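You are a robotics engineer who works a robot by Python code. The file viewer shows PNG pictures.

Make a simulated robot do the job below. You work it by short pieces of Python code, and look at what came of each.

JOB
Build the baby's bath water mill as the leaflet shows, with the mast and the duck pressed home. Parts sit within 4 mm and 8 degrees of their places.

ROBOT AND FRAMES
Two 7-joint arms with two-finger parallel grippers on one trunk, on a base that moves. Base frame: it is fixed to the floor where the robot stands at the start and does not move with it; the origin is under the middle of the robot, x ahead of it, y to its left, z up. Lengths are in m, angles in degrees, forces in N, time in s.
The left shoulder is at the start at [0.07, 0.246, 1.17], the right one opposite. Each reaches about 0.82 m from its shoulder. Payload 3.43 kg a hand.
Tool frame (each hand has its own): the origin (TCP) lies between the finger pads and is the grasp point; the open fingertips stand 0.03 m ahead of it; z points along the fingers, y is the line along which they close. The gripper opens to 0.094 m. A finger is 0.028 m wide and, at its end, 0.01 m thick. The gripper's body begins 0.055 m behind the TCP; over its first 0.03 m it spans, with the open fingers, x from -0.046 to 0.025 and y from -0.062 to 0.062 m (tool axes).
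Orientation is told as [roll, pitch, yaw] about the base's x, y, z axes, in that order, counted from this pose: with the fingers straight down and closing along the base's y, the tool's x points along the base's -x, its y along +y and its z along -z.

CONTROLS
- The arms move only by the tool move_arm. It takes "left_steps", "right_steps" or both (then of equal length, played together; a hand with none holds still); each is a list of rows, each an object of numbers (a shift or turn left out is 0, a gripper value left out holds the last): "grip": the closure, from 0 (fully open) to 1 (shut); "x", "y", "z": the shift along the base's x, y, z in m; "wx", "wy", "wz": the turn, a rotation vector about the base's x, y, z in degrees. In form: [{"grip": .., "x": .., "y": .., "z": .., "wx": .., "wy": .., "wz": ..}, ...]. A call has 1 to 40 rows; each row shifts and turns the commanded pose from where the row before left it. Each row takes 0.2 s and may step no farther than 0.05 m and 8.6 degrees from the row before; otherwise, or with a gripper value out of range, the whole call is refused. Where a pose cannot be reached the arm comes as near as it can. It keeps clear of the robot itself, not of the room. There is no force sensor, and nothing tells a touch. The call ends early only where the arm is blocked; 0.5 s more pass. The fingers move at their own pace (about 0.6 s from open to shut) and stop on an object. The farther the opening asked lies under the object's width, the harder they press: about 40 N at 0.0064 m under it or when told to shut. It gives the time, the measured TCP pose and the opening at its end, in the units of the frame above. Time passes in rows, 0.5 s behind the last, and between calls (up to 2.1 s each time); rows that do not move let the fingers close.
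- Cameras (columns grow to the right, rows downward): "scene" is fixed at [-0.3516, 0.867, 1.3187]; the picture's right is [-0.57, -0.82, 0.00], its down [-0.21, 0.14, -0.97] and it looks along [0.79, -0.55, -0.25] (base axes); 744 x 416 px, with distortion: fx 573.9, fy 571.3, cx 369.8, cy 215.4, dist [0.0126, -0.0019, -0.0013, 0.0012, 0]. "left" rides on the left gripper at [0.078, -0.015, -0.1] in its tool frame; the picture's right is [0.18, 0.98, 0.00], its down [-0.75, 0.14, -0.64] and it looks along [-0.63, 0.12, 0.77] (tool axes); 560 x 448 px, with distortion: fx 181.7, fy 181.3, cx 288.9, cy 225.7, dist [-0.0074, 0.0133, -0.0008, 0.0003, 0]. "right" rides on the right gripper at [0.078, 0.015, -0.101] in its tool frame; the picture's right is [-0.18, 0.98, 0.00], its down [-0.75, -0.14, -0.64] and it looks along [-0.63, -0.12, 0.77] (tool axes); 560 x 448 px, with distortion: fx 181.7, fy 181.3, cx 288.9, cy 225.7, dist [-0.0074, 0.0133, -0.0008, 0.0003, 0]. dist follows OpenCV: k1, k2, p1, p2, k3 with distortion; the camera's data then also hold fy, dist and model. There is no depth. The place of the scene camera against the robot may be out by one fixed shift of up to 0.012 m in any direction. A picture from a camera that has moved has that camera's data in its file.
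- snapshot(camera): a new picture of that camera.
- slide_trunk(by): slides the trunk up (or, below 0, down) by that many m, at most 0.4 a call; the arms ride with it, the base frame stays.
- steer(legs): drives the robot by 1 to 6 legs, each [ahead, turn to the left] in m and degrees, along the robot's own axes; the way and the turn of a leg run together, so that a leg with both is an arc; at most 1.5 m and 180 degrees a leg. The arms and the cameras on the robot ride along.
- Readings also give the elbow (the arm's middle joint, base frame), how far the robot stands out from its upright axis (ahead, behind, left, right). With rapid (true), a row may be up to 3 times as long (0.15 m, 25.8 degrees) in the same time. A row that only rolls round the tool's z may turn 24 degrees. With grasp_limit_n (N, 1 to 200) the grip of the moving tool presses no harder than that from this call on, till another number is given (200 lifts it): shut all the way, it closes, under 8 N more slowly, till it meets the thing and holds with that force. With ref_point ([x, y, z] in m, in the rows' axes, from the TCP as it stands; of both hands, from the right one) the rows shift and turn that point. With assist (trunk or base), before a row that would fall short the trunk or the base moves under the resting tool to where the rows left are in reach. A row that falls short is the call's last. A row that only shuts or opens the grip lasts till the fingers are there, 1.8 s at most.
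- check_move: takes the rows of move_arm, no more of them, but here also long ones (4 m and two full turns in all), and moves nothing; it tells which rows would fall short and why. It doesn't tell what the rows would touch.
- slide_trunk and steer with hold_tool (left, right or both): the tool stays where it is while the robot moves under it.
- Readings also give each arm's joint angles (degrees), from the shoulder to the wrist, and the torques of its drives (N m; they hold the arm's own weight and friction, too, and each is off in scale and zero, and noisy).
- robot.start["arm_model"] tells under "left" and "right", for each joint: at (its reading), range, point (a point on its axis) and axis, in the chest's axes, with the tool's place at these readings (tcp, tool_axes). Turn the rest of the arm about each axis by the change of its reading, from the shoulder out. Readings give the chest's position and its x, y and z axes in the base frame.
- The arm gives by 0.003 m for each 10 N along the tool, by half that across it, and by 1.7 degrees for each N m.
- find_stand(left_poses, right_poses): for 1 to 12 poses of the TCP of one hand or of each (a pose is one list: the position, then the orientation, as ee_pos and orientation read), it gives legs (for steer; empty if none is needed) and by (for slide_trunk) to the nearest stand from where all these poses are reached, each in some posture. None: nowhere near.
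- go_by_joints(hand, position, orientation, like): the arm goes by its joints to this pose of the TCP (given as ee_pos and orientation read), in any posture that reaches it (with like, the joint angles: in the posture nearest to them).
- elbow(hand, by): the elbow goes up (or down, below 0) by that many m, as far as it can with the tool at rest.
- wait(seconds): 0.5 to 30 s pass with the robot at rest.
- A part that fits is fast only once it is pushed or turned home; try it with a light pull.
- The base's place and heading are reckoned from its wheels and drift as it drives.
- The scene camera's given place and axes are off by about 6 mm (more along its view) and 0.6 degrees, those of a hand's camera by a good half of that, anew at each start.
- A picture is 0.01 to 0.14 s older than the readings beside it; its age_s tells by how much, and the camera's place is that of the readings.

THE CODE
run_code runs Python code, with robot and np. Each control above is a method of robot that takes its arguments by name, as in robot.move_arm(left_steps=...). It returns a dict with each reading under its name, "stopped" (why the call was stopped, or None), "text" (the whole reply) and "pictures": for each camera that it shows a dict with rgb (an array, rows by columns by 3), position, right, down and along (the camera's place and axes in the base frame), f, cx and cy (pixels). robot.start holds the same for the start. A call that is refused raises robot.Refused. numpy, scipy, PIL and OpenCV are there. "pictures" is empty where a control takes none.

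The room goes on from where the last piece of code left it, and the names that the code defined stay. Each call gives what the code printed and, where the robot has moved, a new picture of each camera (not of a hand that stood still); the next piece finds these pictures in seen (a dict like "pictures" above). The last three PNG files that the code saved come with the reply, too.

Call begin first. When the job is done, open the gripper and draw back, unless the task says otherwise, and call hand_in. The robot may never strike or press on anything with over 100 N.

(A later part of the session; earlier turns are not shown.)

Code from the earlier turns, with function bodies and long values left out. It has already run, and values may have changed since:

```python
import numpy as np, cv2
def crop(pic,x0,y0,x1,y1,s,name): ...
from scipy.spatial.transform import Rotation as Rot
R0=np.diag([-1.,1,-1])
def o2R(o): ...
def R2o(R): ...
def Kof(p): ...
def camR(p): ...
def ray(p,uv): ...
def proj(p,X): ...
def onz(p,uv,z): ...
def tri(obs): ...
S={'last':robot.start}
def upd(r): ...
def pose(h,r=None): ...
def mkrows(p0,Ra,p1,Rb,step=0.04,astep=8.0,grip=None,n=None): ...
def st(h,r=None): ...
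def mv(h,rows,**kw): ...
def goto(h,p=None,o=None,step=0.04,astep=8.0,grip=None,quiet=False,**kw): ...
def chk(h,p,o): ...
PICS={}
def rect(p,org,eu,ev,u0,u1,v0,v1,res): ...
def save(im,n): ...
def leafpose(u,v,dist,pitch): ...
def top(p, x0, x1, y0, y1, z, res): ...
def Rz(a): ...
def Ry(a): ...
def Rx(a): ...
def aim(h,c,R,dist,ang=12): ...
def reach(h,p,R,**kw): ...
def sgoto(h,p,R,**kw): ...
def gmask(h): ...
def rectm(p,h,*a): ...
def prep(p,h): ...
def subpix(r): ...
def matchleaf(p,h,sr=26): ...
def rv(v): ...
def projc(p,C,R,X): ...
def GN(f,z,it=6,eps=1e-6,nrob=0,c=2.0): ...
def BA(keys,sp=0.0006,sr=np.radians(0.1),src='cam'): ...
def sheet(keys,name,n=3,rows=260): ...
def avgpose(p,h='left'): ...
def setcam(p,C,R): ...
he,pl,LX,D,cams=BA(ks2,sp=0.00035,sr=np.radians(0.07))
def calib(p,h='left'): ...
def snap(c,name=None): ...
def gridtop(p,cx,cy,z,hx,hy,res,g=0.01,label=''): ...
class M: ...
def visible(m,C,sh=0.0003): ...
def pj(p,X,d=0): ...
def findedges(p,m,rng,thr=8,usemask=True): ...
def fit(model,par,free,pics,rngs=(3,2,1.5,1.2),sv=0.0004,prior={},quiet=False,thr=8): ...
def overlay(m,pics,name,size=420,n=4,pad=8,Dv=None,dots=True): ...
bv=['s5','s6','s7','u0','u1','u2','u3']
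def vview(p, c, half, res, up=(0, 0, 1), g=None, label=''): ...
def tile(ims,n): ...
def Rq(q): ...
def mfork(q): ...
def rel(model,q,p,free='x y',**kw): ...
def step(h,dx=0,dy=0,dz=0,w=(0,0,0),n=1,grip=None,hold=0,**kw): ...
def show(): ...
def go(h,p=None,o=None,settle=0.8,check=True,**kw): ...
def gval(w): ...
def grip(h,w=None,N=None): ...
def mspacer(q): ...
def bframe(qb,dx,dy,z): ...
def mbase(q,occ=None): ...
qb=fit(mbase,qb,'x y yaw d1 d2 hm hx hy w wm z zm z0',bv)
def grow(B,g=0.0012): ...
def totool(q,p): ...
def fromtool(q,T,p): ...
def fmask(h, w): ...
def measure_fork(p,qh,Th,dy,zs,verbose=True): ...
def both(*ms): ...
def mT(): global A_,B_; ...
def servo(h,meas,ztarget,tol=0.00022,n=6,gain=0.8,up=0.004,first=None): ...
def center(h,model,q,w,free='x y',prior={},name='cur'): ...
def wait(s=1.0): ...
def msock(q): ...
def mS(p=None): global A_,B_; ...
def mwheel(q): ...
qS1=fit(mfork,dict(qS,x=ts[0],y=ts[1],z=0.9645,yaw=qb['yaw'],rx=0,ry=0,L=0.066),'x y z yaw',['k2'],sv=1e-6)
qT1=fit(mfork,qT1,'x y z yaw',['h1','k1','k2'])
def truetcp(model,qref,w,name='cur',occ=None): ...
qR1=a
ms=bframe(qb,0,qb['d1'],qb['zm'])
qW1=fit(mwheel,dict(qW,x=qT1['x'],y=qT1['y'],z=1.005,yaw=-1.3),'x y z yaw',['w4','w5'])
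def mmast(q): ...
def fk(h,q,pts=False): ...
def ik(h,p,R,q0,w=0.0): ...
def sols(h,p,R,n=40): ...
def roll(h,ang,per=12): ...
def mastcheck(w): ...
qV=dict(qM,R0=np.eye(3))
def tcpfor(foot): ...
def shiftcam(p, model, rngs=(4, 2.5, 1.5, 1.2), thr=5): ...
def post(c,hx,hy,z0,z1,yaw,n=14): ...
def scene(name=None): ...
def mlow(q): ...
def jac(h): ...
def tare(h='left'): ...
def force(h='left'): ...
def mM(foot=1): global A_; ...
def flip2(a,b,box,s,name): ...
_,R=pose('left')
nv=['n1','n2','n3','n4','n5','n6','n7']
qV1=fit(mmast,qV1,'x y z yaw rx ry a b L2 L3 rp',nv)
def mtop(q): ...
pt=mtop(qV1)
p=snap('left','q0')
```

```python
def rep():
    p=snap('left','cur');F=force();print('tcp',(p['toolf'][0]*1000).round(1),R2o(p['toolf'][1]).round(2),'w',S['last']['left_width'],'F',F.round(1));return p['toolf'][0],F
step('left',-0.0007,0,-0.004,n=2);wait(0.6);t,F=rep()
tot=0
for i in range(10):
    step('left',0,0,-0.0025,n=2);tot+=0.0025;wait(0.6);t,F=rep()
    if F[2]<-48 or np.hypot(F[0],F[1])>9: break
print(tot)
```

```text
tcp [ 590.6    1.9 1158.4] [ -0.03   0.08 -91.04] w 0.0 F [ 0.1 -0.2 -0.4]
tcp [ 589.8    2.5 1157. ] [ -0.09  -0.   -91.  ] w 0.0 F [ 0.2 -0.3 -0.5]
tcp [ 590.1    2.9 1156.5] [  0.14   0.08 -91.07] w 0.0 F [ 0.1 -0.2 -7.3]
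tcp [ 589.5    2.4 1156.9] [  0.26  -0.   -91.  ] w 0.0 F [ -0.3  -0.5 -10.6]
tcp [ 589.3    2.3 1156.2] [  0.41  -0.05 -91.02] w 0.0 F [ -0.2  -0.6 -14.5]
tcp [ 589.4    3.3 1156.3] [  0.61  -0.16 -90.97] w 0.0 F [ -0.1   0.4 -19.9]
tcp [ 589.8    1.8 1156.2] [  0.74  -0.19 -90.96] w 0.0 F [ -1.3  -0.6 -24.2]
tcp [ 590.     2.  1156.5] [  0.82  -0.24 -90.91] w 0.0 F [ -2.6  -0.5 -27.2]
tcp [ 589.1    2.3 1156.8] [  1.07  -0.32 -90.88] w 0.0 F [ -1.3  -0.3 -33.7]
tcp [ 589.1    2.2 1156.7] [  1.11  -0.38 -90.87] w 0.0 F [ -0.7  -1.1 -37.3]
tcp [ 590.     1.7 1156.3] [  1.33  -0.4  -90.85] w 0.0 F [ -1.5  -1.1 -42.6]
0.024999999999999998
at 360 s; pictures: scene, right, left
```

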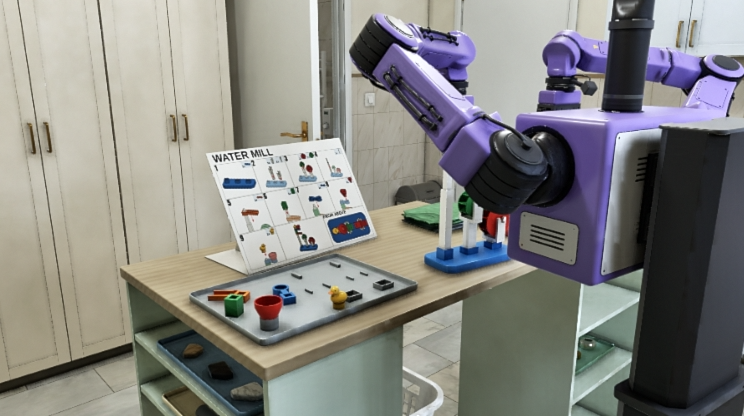

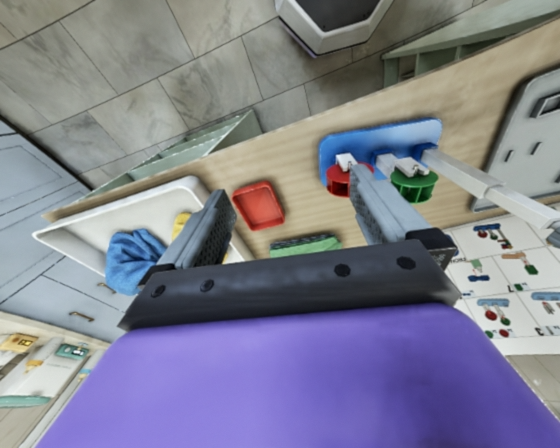

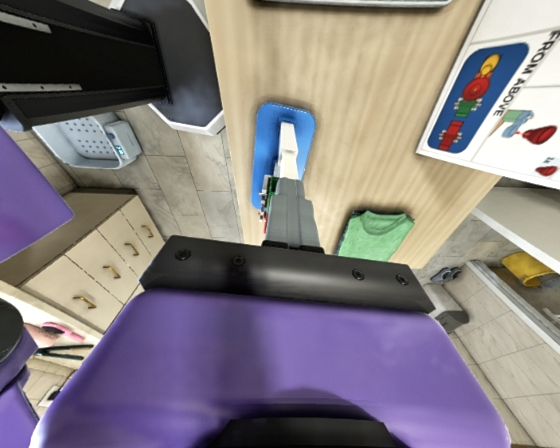

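```python
step('left',0,0,0.025,n=8);step('left',0,0,0.03,n=3);wait(0.6);st('left')
grip('left',0.07,20)
p=snap('left','q1');p['mask']=fmask('left',0.07)
go('left',[0.60,0.2,1.18],None,settle=0.5)
# chute: collar near (0.670,0.479), trough toward +x+y (about 44 deg)
go('left',[0.66,0.46,1.0],[0,0,-60],settle=0.5)
go('left',[0.69,0.47,0.95],[0,-35,-46]);p=snap('left','c0');p['mask']=fmask('left',0.07)
go('left',[0.70,0.46,0.935],[0,-50,-46]);p=snap('left','c1');p['mask']=fmask('left',0.07)
save(tile([vview(PICS[k],[0.685,0.495,0.875],0.05,0.00018,label=k) for k in['c0','c1','u9','s3','s2','u8']],3),'a.png')
```

```text
left t 364.0 pos [0.59, 0.0007, 1.1906] ori [0.0, 0.2, -91.5] w 0.0 q [132.9, 15.0, 73.3, 86.0, -13.3, -109.9, 8.7] chest [0.1405, 0.0003, 1.1704]
left width 0.0702
left t 367.6 pos [0.599, 0.2017, 1.1785] ori [0.0, 0.2, -91.5] w 0.0702 q [135.6, 47.3, 67.5, 102.3, -18.2, -118.9, -0.6] chest [0.1402, 0.0007, 1.1698]
left t 370.3 pos [0.6616, 0.4607, 1.0013] ori [-0.1, 0.0, -59.6] w 0.0702 q [118.6, 68.6, 56.9, 85.1, -47.4, -102.5, -14.7] chest [0.1396, 0.0004, 1.1676]
left t 372.6 pos [0.6884, 0.4705, 0.9494] ori [0.5, -35.3, -46.4] w 0.0702 q [107.2, 80.4, 59.9, 83.4, -38.8, -63.5, -40.0] chest [0.1409, 0.0, 1.1685]
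left t 374.3 pos [0.7003, 0.4577, 0.9355] ori [-0.3, -49.8, -46.0] w 0.0702 q [98.9, 80.6, 61.5, 80.7, -19.1, -53.2, -62.8] chest [0.14, 0.0001, 1.1677]
at 374 s; pictures: scene, right, left, a.png
```

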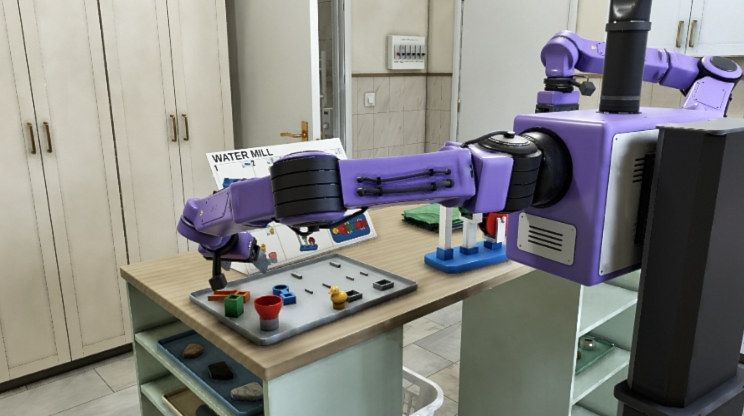

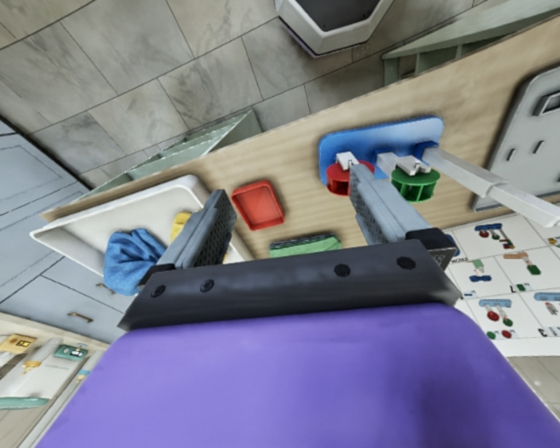

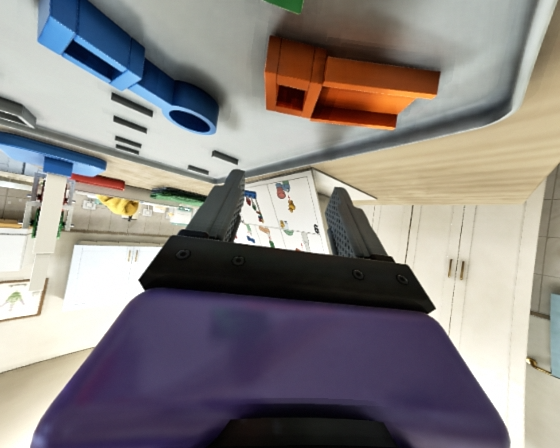

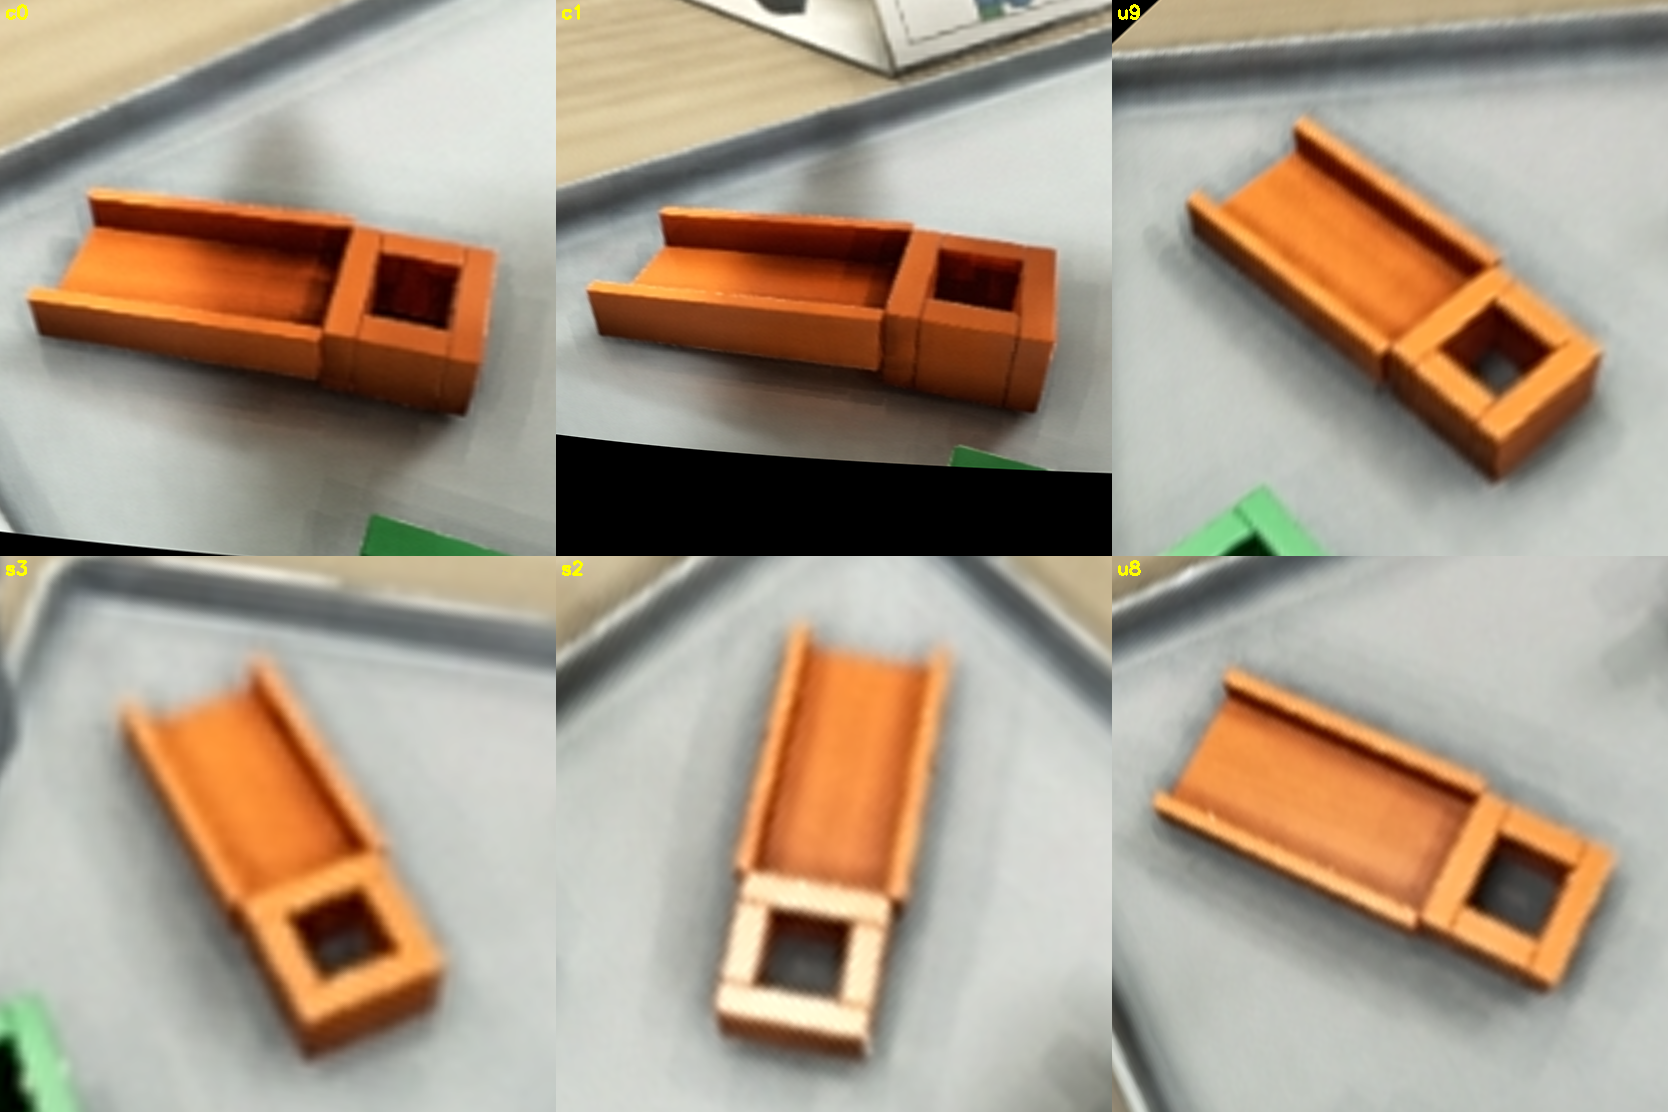

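```python
step('left',dz=0.07,n=3);wait(0.5)
def mchute(q):
    m=M((q['x'],q['y'],q['z']),Rq(q));h=q['h'];hi=q['hi']
    m.rect(0,0,0,hi,hi,8);m.box((-h,-h,-q['H']),(h,h,0),n=7,nv=4)
    m2=M(m.o+m.R@[h,0,q['tz']],m.R@Ry(q['rz']));W=q['W'];t=q['t'];L=q['L'];Hw=q['Hw']
    for s in(-1,1):
        y0,y1=sorted((s*W,s*(W-t)))
        for y in(y0,y1): m2.seg((0,y,0),(L,y,0),12,0.06)
        m2.seg((0,s*W,-Hw),(L,s*W,-Hw),12,0.06);m2.seg((L,s*W,0),(L,s*W,-Hw),4);m2.seg((L,y0,0),(L,y1,0),1,0.5)
        m2.occ((0,y0,-Hw),(L,y1,0))
    m2.seg((L,-W+t,-Hw+t),(L,W-t,-Hw+t),6);m2.occ((0,-W,-Hw),(L,W,-Hw+t))
    m.P+=m2.P;m.T+=m2.T;m.B+=m2.B+q.get('occ',[]);return m.done()
cv_=['c0','c1','u9','s3','s2','u8']
c=tri([(PICS['u8'],proj(PICS['u8'],[0.6692,0.4755,0.872])[0]),(PICS['s3'],proj(PICS['s3'],[0.671,0.4783,0.872])[0]),(PICS['u9'],proj(PICS['u9'],[0.672,0.4763,0.872])[0]),(PICS['s2'],proj(PICS['s2'],[0.6685,0.4803,0.872])[0])]);print(c)
tl=Rot.from_matrix(Rz(45)@Ry(-5)).as_euler('XYZ',degrees=True)
qC=dict(x=c[0][0],y=c[0][1],z=c[0][2],rx=tl[0],ry=tl[1],yaw=tl[2],h=0.0128,hi=0.0076,H=0.016,tz=0,rz=10,W=0.014,t=0.0025,L=0.05,Hw=0.012)
qC=fit(mchute,qC,'x y z yaw',cv_[2:],rngs=(4,3,2))
qC=fit(mchute,qC,'x y z yaw rx ry H rz L Hw',cv_,rngs=(6,4,3,2))
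qC=fit(mchute,qC,list(qC),cv_)
print(Rq(qC),Rot.from_matrix(Rq(qC)).as_euler('ZYX',degrees=True))
overlay(mchute(qC),cv_,'a.png',size=560,n=3,Dv=fit.D)
```

```text
(array([0.6671, 0.4772, 0.8798]), [0.0007, 0.0006, 0.0004, 0.0009])
n [147, 154, 152, 137] med px 0.33 view shift max 0.84
  x 666.54±0.25, y 477.00±0.21, z 880.76±0.41, yaw 45.70±0.07
n [138, 134, 154, 156, 157, 146] med px 0.28 view shift max 1.03
  x 667.35±0.19, y 477.55±0.17, z 879.44±0.27, yaw 45.85±0.07, rx -0.62±0.17, ry -0.71±0.17, H 16.16±0.27, rz 4.46±0.25, L 53.69±0.15, Hw 11.28±0.07
n [138, 135, 154, 144, 158, 147] med px 0.10 view shift max 0.88
  x 667.56±0.23, y 477.40±0.17, z 879.12±0.37, rx 0.05±0.19, ry 0.17±0.19, yaw 44.72±0.06, h 12.93±0.03, hi 7.38±0.03, H 15.43±0.15, tz 0.05±0.07, rz 5.33±0.25, W 15.06±0.04, t 2.99±0.04, L 53.86±0.16, Hw 10.65±0.07
[[ 0.7105 -0.7037  0.003 ]
 [ 0.7037  0.7105 -0.0009]
 [-0.0015  0.0028  1.    ]] [44.7223  0.0848  0.158 ]
at 376 s; pictures: scene, left, a.png
```

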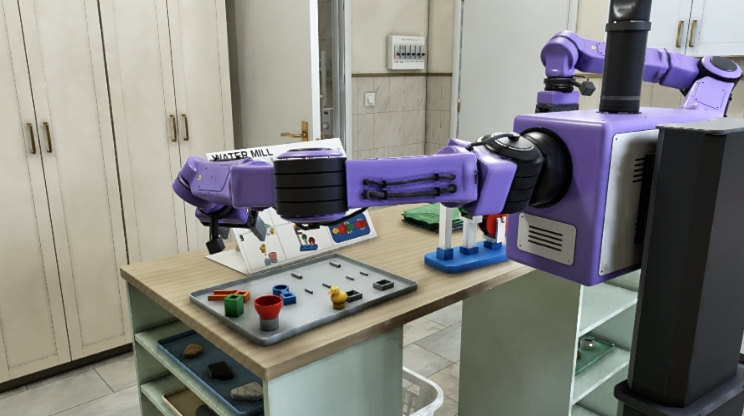

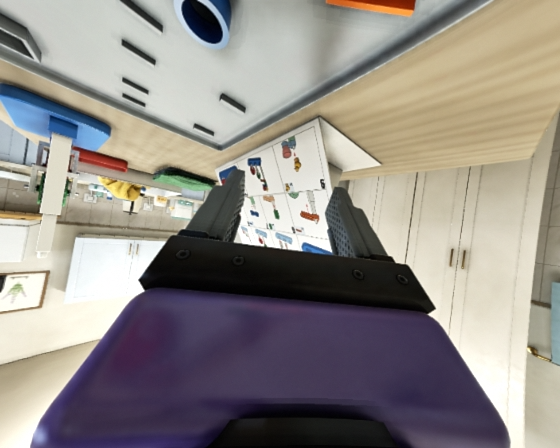

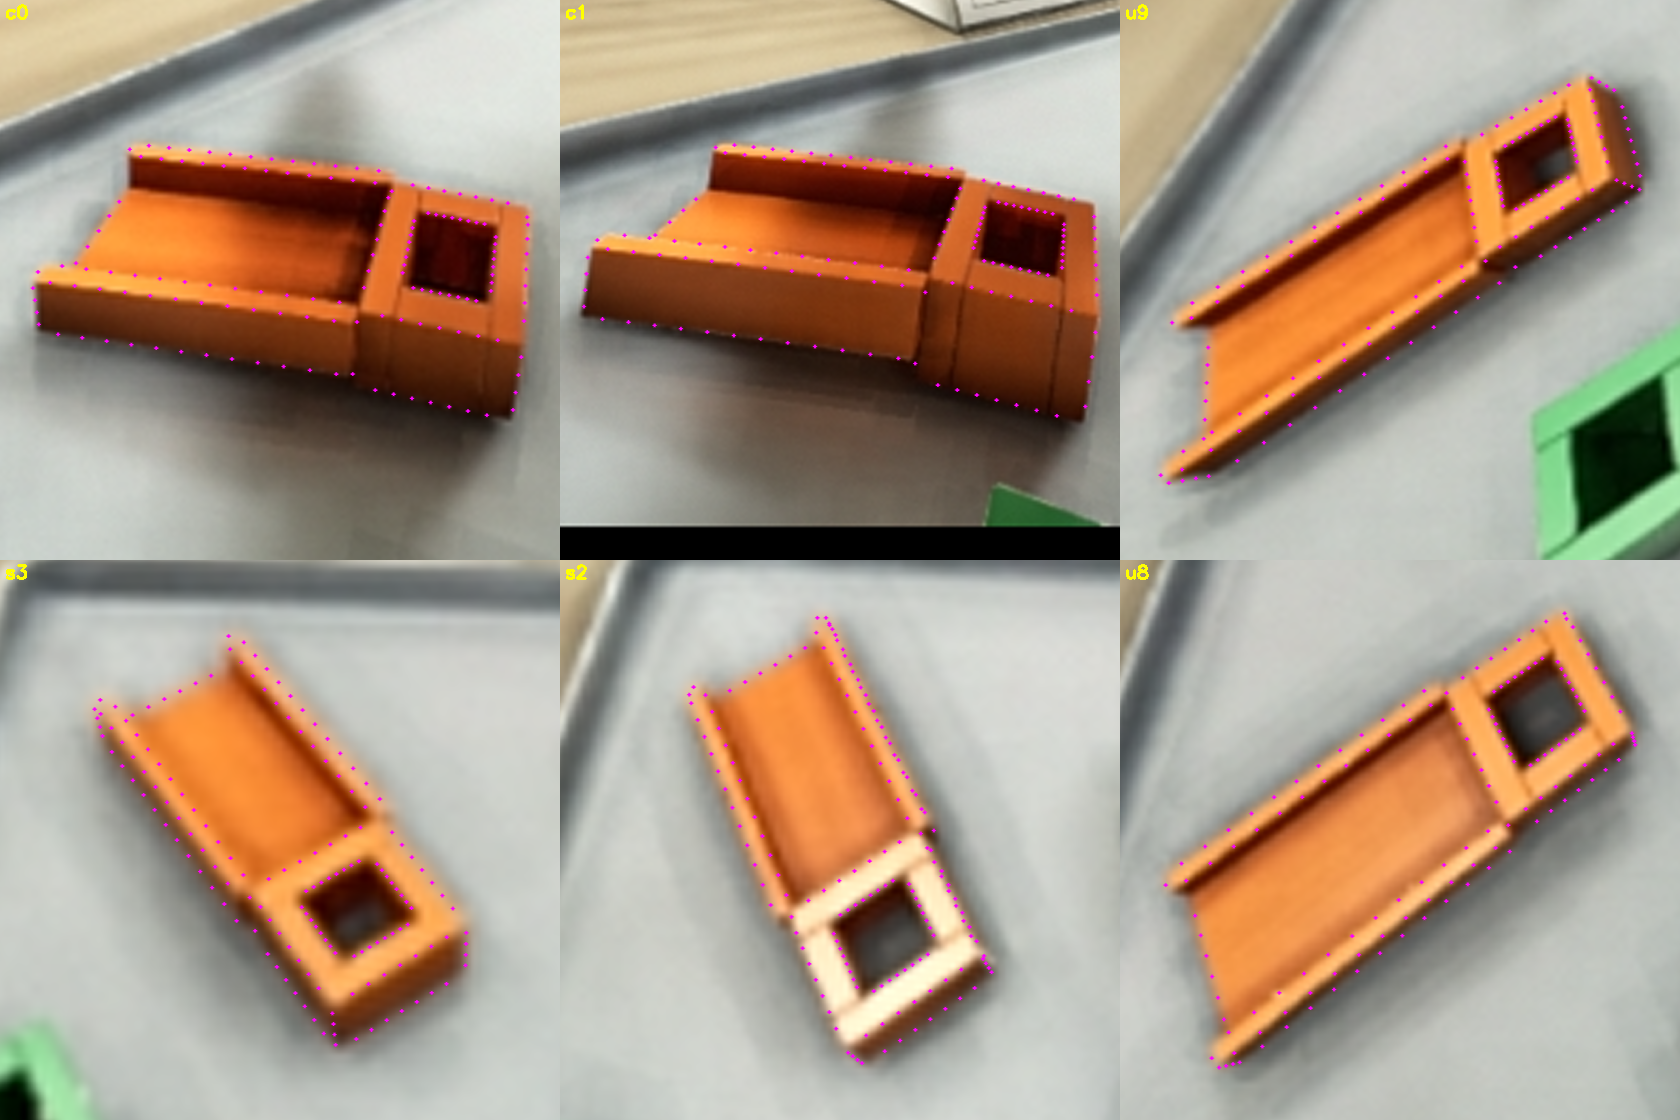

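```python
qC.update(rx=0,ry=0)
gC=np.array([qC['x'],qC['y'],0])+Rz(qC['yaw'])@[-0.003,0,0]
go('left',[gC[0],gC[1],1.0],[0,0,qC['yaw']],grip=gval(0.042),settle=0.5)
go('left',[gC[0],gC[1],0.925],[0,0,qC['yaw']],step=0.02)
def inpart(model,q,w,free='x y yaw',prior={}):
    p=snap('left','cur');p['mask']=fmask('left',w);t,R=p['toolf']
    a=fit(model,q,free,[p],sv=1e-6,quiet=True,prior=prior)
    d=Rz(a['yaw']).T@(t-[a['x'],a['y'],a['z']])
    print('tcp in part frame',np.round(d*1000,2),'yaw',round(a['yaw'],2),R2o(R).round(2),'part',[round(a[k]*1000,1) for k in 'xyz'],'F',force().round(1));return d,a
tare();d,a=inpart(mchute,qC,0.042)
c=Rz(a['yaw'])@[-0.003-d[0],-d[1],0];step('left',c[0],c[1],0.017-d[2],n=6);wait(0.8)
d,a=inpart(mchute,qC,0.042)
overlay(mchute(a),['cur'],'a.png',size=800,pad=25)
```

```text
left t 379.2 pos [0.6672, 0.4757, 0.9997] ori [0.0, -0.2, 44.8] w 0.042 q [114.7, 68.7, 60.6, 81.8, -48.5, -102.8, 87.4] chest [0.1407, 0.0007, 1.171]
left t 381.3 pos [0.6651, 0.4764, 0.9258] ori [0.0, 0.1, 45.0] w 0.042 q [107.8, 67.6, 57.1, 81.3, -54.3, -89.3, 81.6] chest [0.1405, 0.0008, 1.171]
tcp in part frame [-3.65 -1.11 46.31] yaw 44.72 [-0.    0.05 44.92] part [667.0, 479.1, 879.1] F [0. 0. 0.]
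tcp in part frame [-3.06 -0.04 16.5 ] yaw 44.81 [ 0.05  0.11 44.95] part [667.1, 478.2, 879.1] F [-0.1  0.7 -0.1]
at 384 s; pictures: scene, left, a.png
```

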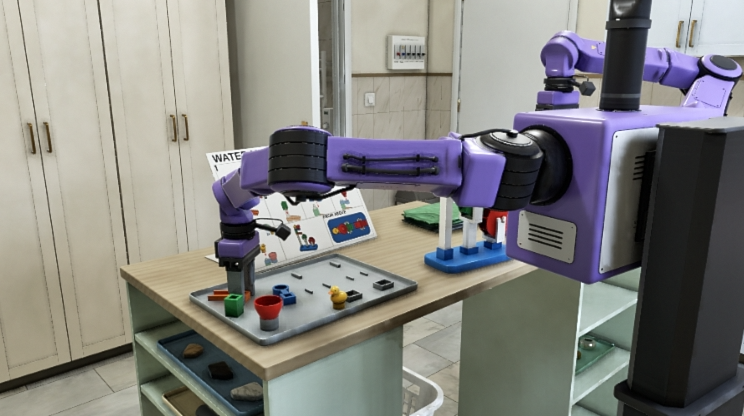

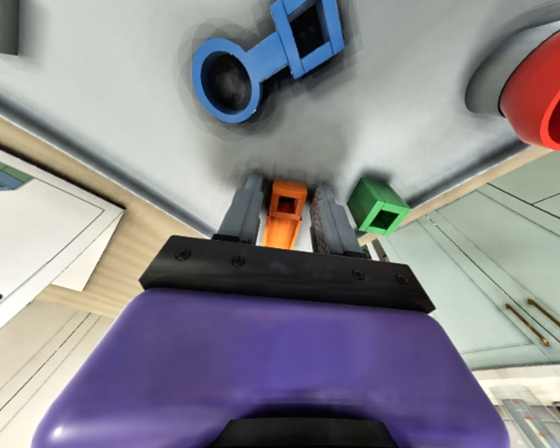

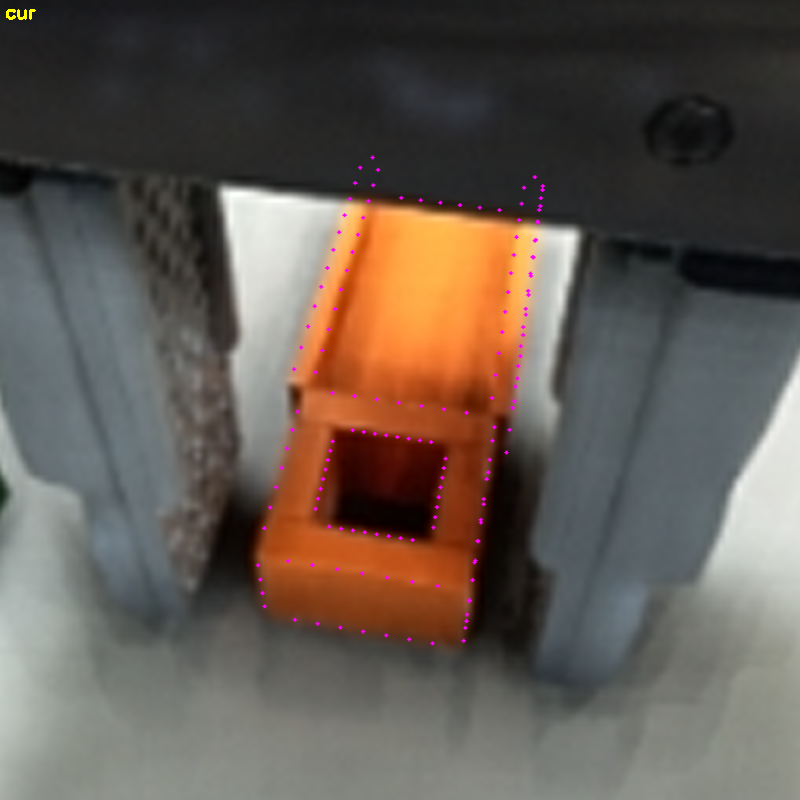

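```python
grip('left',None,20)
d,a=inpart(mchute,qC,0.027);Tc=totool(a,PICS['cur']);PICS['c2']=PICS['cur']
step('left',dz=0.012,n=3);step('left',dz=0.10,n=4);wait(0.6)
p=snap('left','c3');p['mask']=fmask('left',0.027)
a=fit(mchute,fromtool(qC,Tc,p),'x y z yaw rx ry',['c3'],sv=1e-6,prior=dict(z=0.0005,rx=0.5,ry=0.5));print(totool(a,p)[0],Tc[0],R2o(p['toolf'][1]))
overlay(mchute(a),['c3'],'a.png',size=700,pad=25)
def mplate(q):
    m=M((q['x'],q['y'],0),Rz(q['yaw']))
    for s in(-1,1): m.seg((s*q['pw'],-0.10,q['z0']-0.002),(s*q['pw'],0.09,q['z0']-0.002),30,0.02)
    m.occ((-q['pw'],-0.12,0.86),(q['pw'],0.11,q['z0']-0.002));return m.done()
def masm(q):
    ms_=[mbase(dict(q,occ=OCC)),mplate(q)];return both(*ms_)
OCC=grow(mmast(qV1).B+mfork(qT1).B+mwheel(qW1).B+mwheel(qR1).B+mfork(qS1).B,0.001)
OCC_=OCC;OCC=[]
qb['pw']=0.053
qb0=fit(masm,qb,'pw',bv,rngs=(5,3,2,1.5));qb0=fit(masm,qb0,'x y yaw pw',bv)
OCC=OCC_
qb1=fit(masm,qb0,'x y yaw',nv+['q1','n0'])
overlay(masm(qb1),['n0','n4','n7','q1'],'b.png',size=800,n=2)
```

```text
left width 0.0255
tcp in part frame [-2.82  2.14 15.2 ] yaw 44.47 [ 0.06  0.07 44.92] part [667.0, 477.0, 879.1] F [ 1.9  0.7 -2.2]
n [61] med px 0.35 view shift max 0.00
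  x 668.17±0.15, y 477.07±0.20, z 992.79±0.39, yaw 44.57±0.29, rx 0.01±0.40, ry -0.07±0.42
[-0.0028 -0.0021  0.0153] [-0.0028 -0.0022  0.0152] [ 0.0461  0.076  44.9579]
n [226, 232, 224, 156, 242, 167, 242] med px 0.17 view shift max 0.83
  pw 54.95±0.03
n [222, 228, 218, 156, 240, 165, 238] med px 0.17 view shift max 0.77
  x 588.56±0.15, y -74.70±0.15, yaw -1.37±0.02, pw 54.92±0.03
n [96, 87, 34, 82, 76, 68, 39, 78, 109] med px 0.28 view shift max 1.11
  x 588.59±0.14, y -75.64±0.17, yaw -1.56±0.03
at 389 s; pictures: scene, left, a.png, b.png
```

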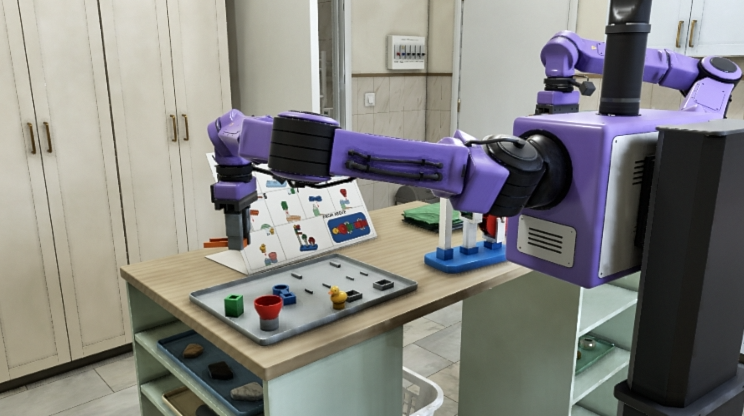

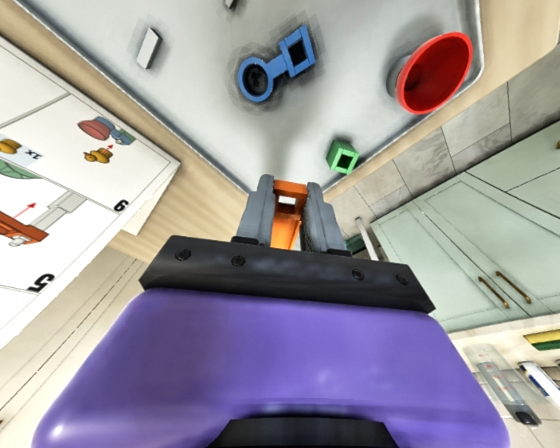

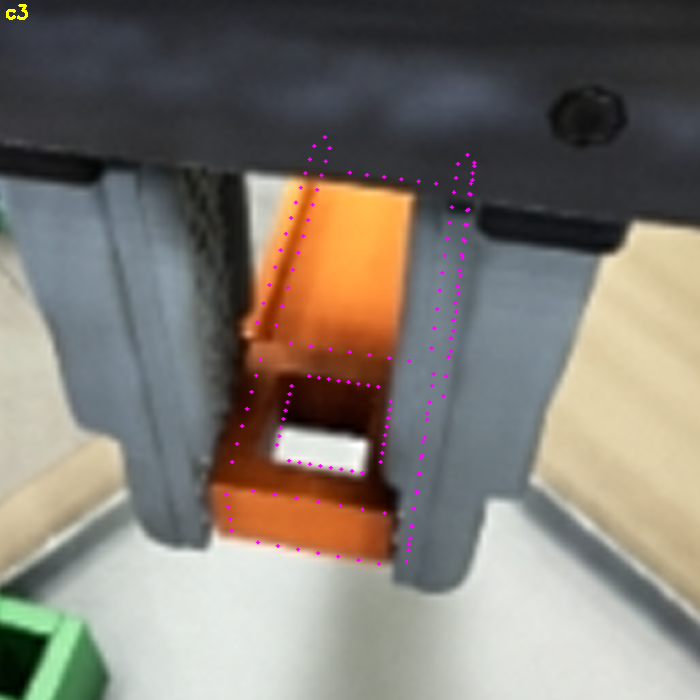

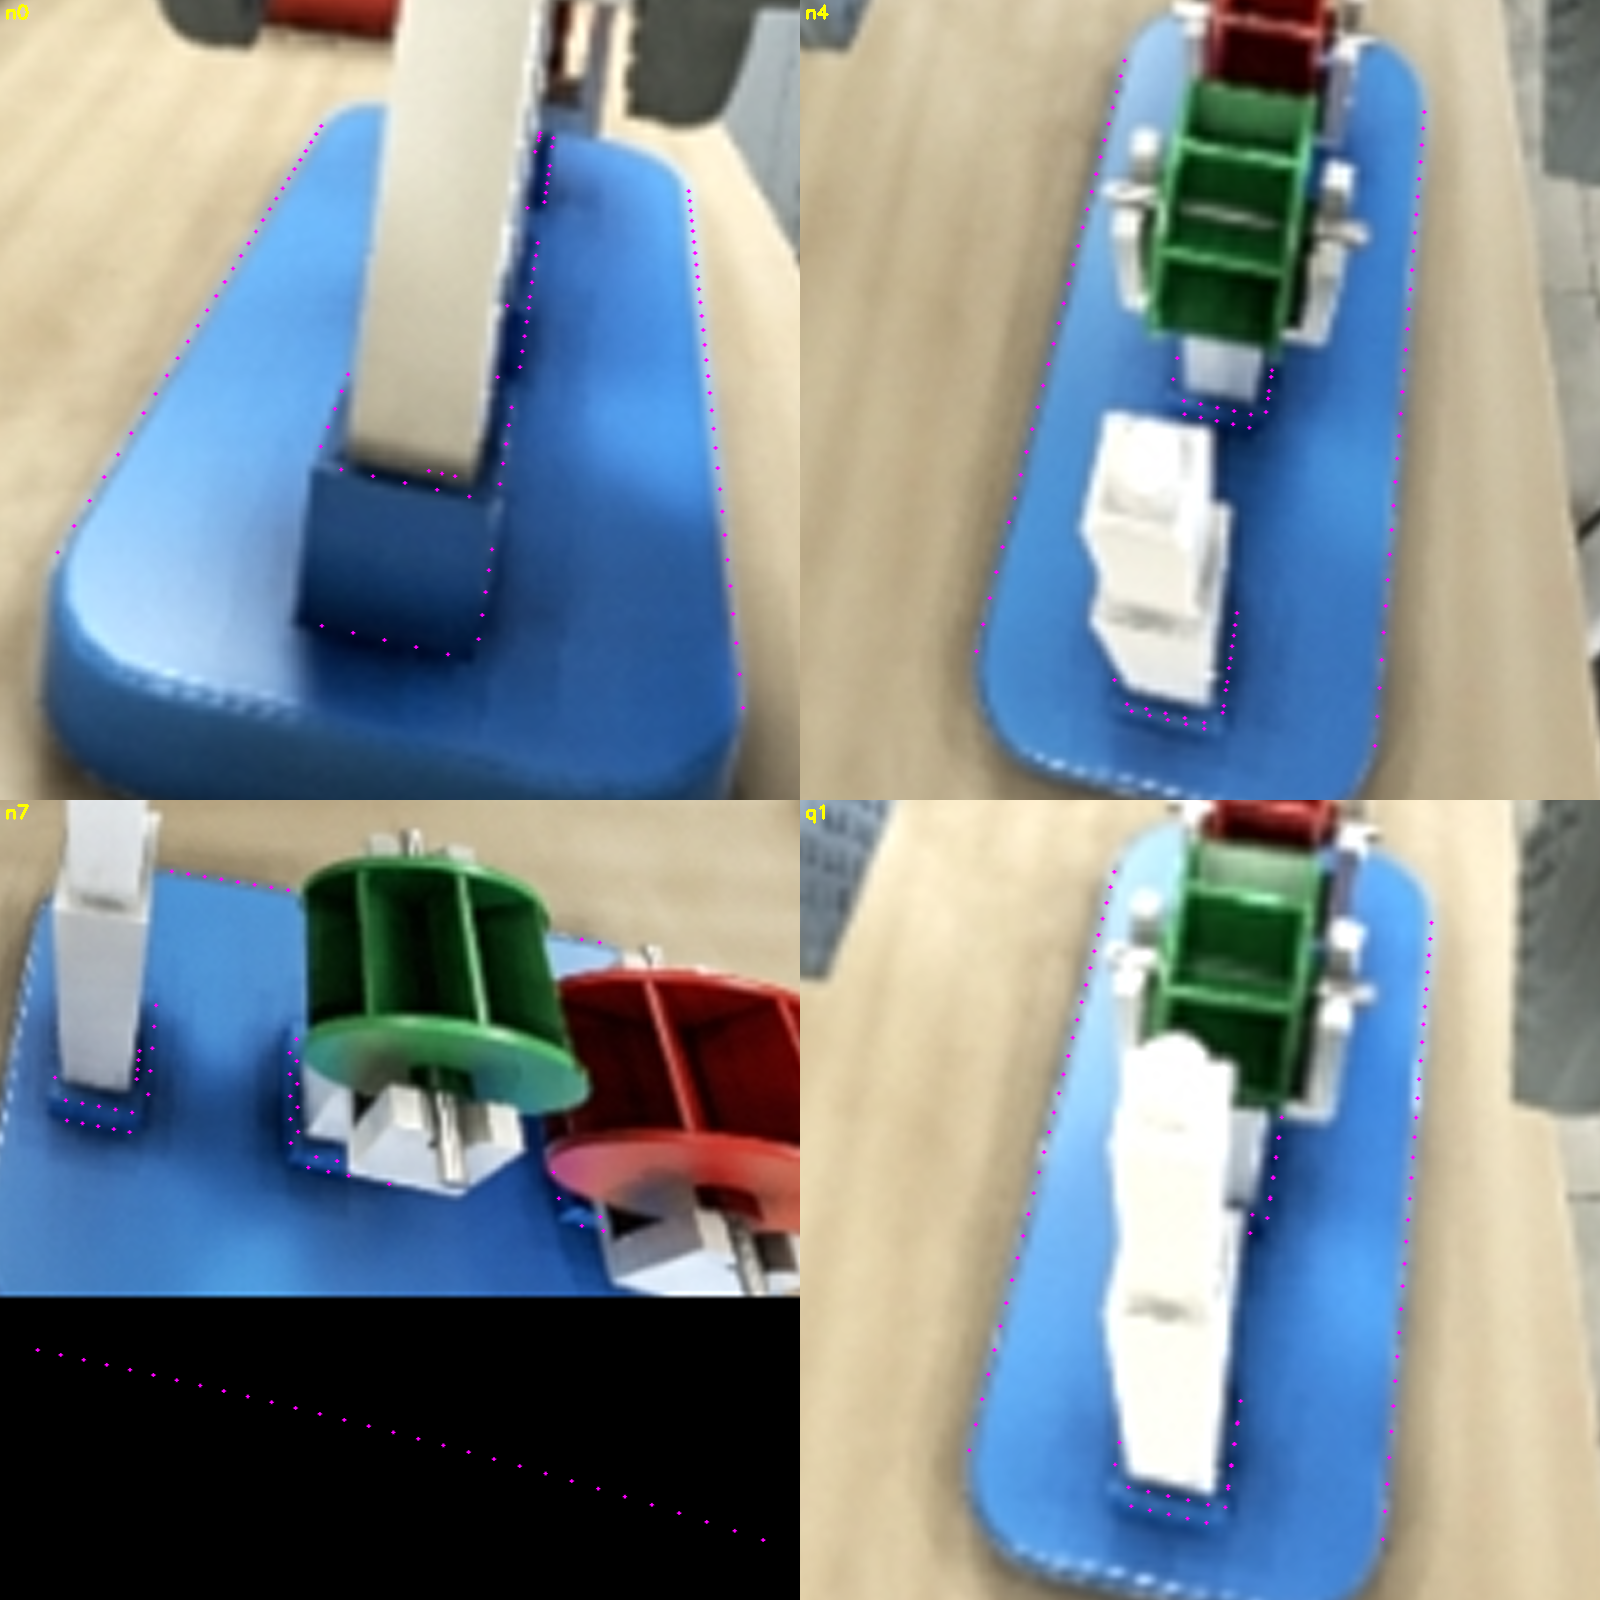

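```python
def refit(model,q,T,keys,w,prior=dict(z=0.0007,rx=0.3,ry=0.3,yaw=0.3)):
    out=[]
    for k in keys:
        p=PICS[k];p['mask']=fmask('left',w)
        a=fit(model,fromtool(q,T,p),'x y z yaw rx ry',[p],sv=1e-6,prior=prior,rngs=(1.5,1.2,1.2));out.append(totool(a,p));print(k,out[-1][0]*1000,Rot.from_matrix(out[-1][1]@T[1].T).as_rotvec(degrees=True))
    return np.mean([o[0] for o in out],0),Rot.from_matrix([o[1] for o in out]).mean().as_matrix()
Tc0=(np.array([-0.003,0.0002,0.0163]),R0.copy())
Tc=refit(mchute,qC,Tc0,['c2','c3'],0.0255)
overlay(mchute(fromtool(qC,Tc,PICS['c3'])),['c3'],'a.png',size=700,pad=25)
YM=-1.3
qV1=fit(mmast,dict(qV1,yaw=YM,rx=0,ry=0),'x y z',nv+['q1']);pt=mtop(qV1);print(pt)
Rc=Rz(YM-90)@Tc[1].T
def tcpc(top): return np.array(top)-Rc@Tc[0]
go('left',[0.62,0.3,1.12],[0,0,-30],settle=0.5)
go('left',[0.60,0.12,1.19],Rc,settle=0.5)
go('left',tcpc(pt+[0,0,0.0155+0.025]),Rc,step=0.025)
p=snap('left','c4');p['mask']=fmask('left',0.0255)
a=fromtool(qC,Tc,p)
overlay(both(mchute(a),mmast(dict(qV1,zlo=0.026))),['c4'],'b.png',size=1000,pad=10)
```

```text
n [53] med px 0.17 view shift max 0.00
  x 665.55±0.17, y 479.10±0.23, z 878.30±0.46, yaw 44.78±0.20, rx -0.10±0.27, ry 0.13±0.28
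c2 [-3.3003  0.329  16.0113] [0.0389 0.0937 0.1388]
n [60] med px 0.23 view shift max 0.00
  x 666.75±0.16, y 479.09±0.23, z 992.04±0.44, yaw 44.78±0.19, rx -0.01±0.27, ry 0.05±0.28
c3 [-3.248   0.2969 16.0646] [ 0.0153 -0.0345  0.1791]
n [127, 124, 97, 121, 121, 103, 104, 117] med px 0.21 view shift max 1.24
  x 590.62±0.15, y 2.78±0.18, z 883.60±0.21
[0.5906 0.0028 1.1267]
left t 391.6 pos [0.6177, 0.3017, 1.1186] ori [0.2, -0.1, -30.1] w 0.0255 q [128.4, 61.3, 67.3, 103.0, -29.5, -120.2, 50.2] chest [0.1398, 0.0003, 1.1645]
left t 394.3 pos [0.6021, 0.1179, 1.1902] ori [-0.1, 0.3, -90.9] w 0.0255 q [122.7, 35.6, 85.1, 95.7, -17.0, -126.9, 15.7] chest [0.1392, -0.0004, 1.1669]
left t 396.6 pos [0.5905, 0.0056, 1.1826] ori [0.0, -0.2, -91.5] w 0.0255 q [121.8, 17.9, 86.3, 86.8, -18.8, -120.5, 19.6] chest [0.1407, -0.0003, 1.1659]
at 397 s; pictures: scene, left, a.png, b.png
```

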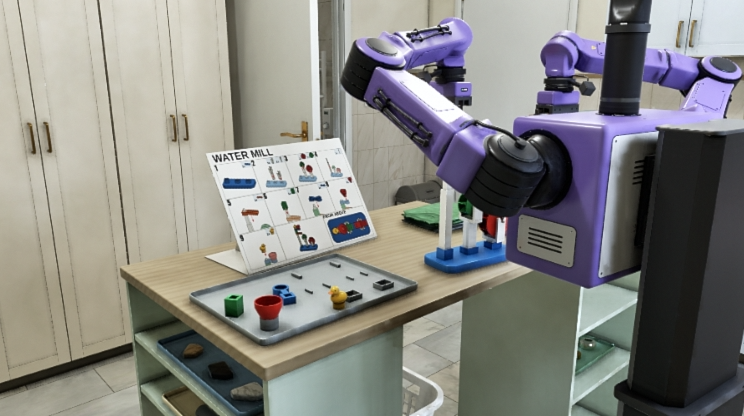

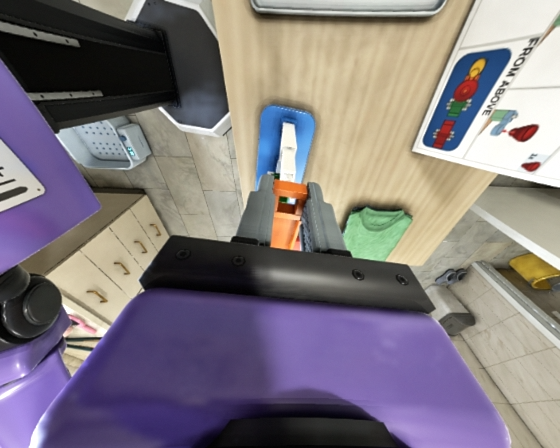

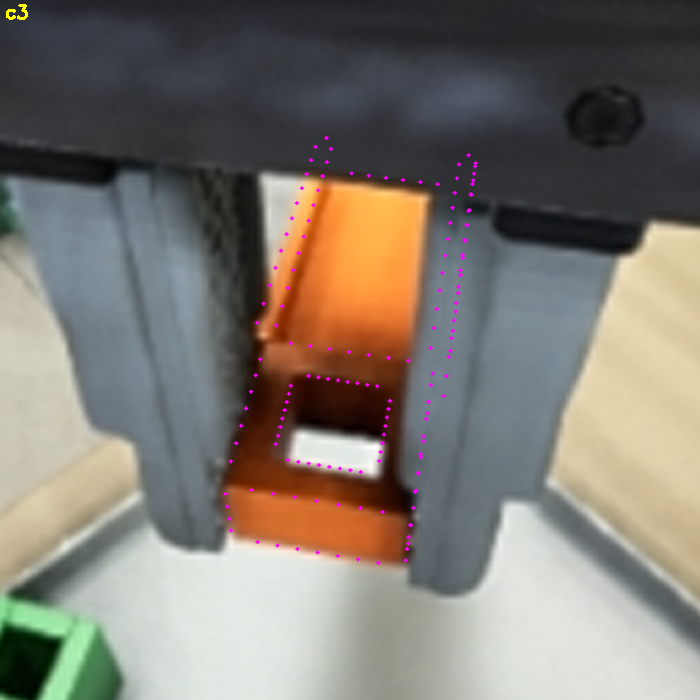

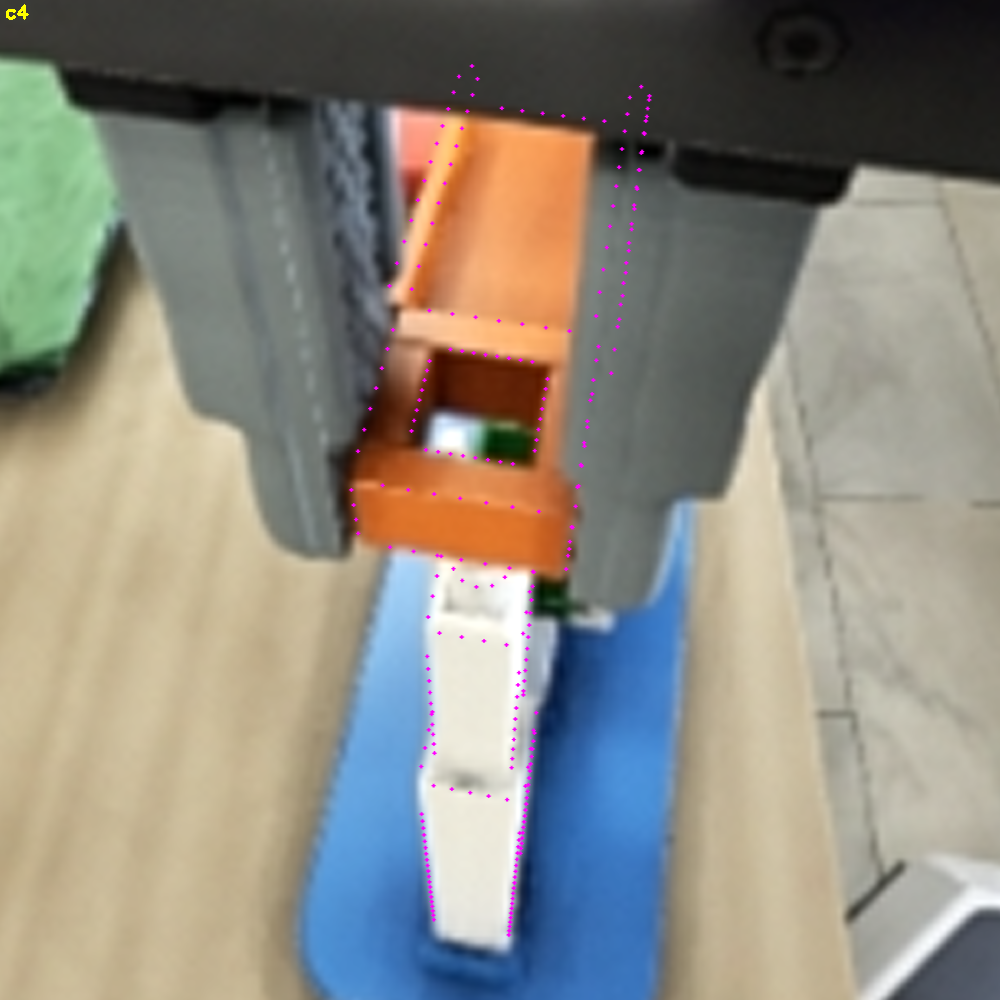

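```python
def refine(p,m,leaf=True,rngs=(2,1.5,1.2),thr=6):
    # 6-dof correction of a hand picture on fixed things; returns picture with corrected camera and tool poses
    C0=p['position'];R0_=camR(p);t0,Rt0=p['toolf'];z=np.zeros(6)
    ob=matchleaf(p,'left',sr=14) if leaf else []
    if len(ob)<5: ob=[]
    j=[o[0] for o in ob];u=np.array([o[1] for o in ob]).reshape(-1,2)
    def cam(z): return t0+z[:3]+rv(z[3:])@(C0-t0),rv(z[3:])@R0_
    for rng in rngs:
        q=setcam(p,*cam(z));i,f_,n=findedges(q,m,rng,thr)
        def f(z):
            C,R=cam(z);return np.r_[((projc(p,C,R,m.P[i])-f_)*n).sum(1)/0.6,(projc(p,C,R,LX[j])-u).ravel()/0.3 if len(j) else [],z[:3]/0.00035,z[3:]/np.radians(0.07)]
        z,r,cov=GN(f,z,it=3,nrob=len(i)+2*len(j),c=1.0)
    q=setcam(p,*cam(z));q['toolf']=(t0+z[:3],rv(z[3:])@Rt0);q['info']=(len(i),len(j),(z[:3]*1000).round(2));return q
def fixedmodel(occ,zhi=None):
    m=both(mmast(dict(qV1,zlo=0.026,a=0.0102,b=0.0072)),masm(qb1));m.B=mmast(qV1).B+mfork(qT1).B+mwheel(qW1).B+mbase(qb1).B+occ;return m
def stackmeas(model,q,T,w,H,name='cur',extra=[]):
    p=snap('left',name);p['mask']=fmask('left',w)
    a=fromtool(q,T,p);p=refine(p,fixedmodel(grow(model(a).B,0.001)+extra));PICS[name]=p
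    a=fromtool(q,T,p);bot=np.array([a['x'],a['y'],a['z']])+Rq(a)@[0,0,-H]
    e=bot-[pt[0],pt[1],ZSQ]
    print('bottom-squaretop',(e*1000).round(2),'tilt',round(a['rx'],2),round(a['ry'],2),'yaw',round(a['yaw'],2),p['info'],'F',force().round(1));return e
ZSH=qV1['z']+qV1['L1'];ZSQ=ZSH+qV1['L2'];print(ZSH,ZSQ)
mC=lambda: stackmeas(mchute,qC,Tc,0.0255,0.0157)
tare();e=mC();step('left',-e[0],-e[1],0.017-e[2],n=4);wait(0.7);tare();e=mC()
step('left',-0.6*e[0],-0.6*e[1],0.004-e[2],n=4);wait(0.7);e=mC()
e=servo('left',mC,0.0025,first=e,gain=0.6,tol=0.0003,n=4)
crop(PICS['cur']['rgb'][::-1,::-1],230,215,310,305,10,'a.png')
```

```text
1.0487469212865181 1.1148847440141525
bottom-squaretop [ 0.55  0.14 36.61] tilt -0.16 0.02 yaw -91.5 (190, 18, array([ 0.18,  0.18, -0.37])) F [0. 0. 0.]
bottom-squaretop [ 0.54  0.63 17.88] tilt -0.15 0.02 yaw -91.48 (173, 15, array([-0.18,  0.2 , -0.24])) F [0. 0. 0.]
bottom-squaretop [0.14 0.36 3.02] tilt -0.11 0.01 yaw -91.49 (159, 10, array([ 0.11,  0.48, -0.01])) F [-0.1 -0.4 -0.4]
bottom-squaretop [ 0.5  -0.    2.44] tilt -0.13 0.01 yaw -91.5 (161, 11, array([-0.79,  0.18,  0.26])) F [-0.3 -0.3  1. ]
bottom-squaretop [-1.08  0.14  2.94] tilt -0.16 -0.01 yaw -91.52 (157, 11, array([ 0.14, -0.17,  0.  ])) F [ 0.4 -0.6  0.4]
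bottom-squaretop [-0.11  0.61  2.69] tilt -0.2 0.0 yaw -91.51 (158, 10, array([ 0.38, -0.17, -0.06])) F [-0.4  0.   0.1]
bottom-squaretop [ 0.28 -0.1   2.59] tilt -0.2 0.01 yaw -91.5 (163, 11, array([ 0.51,  0.06, -0.5 ])) F [ 0.1 -0.2  0.2]
at 409 s; pictures: scene, left, a.png
```

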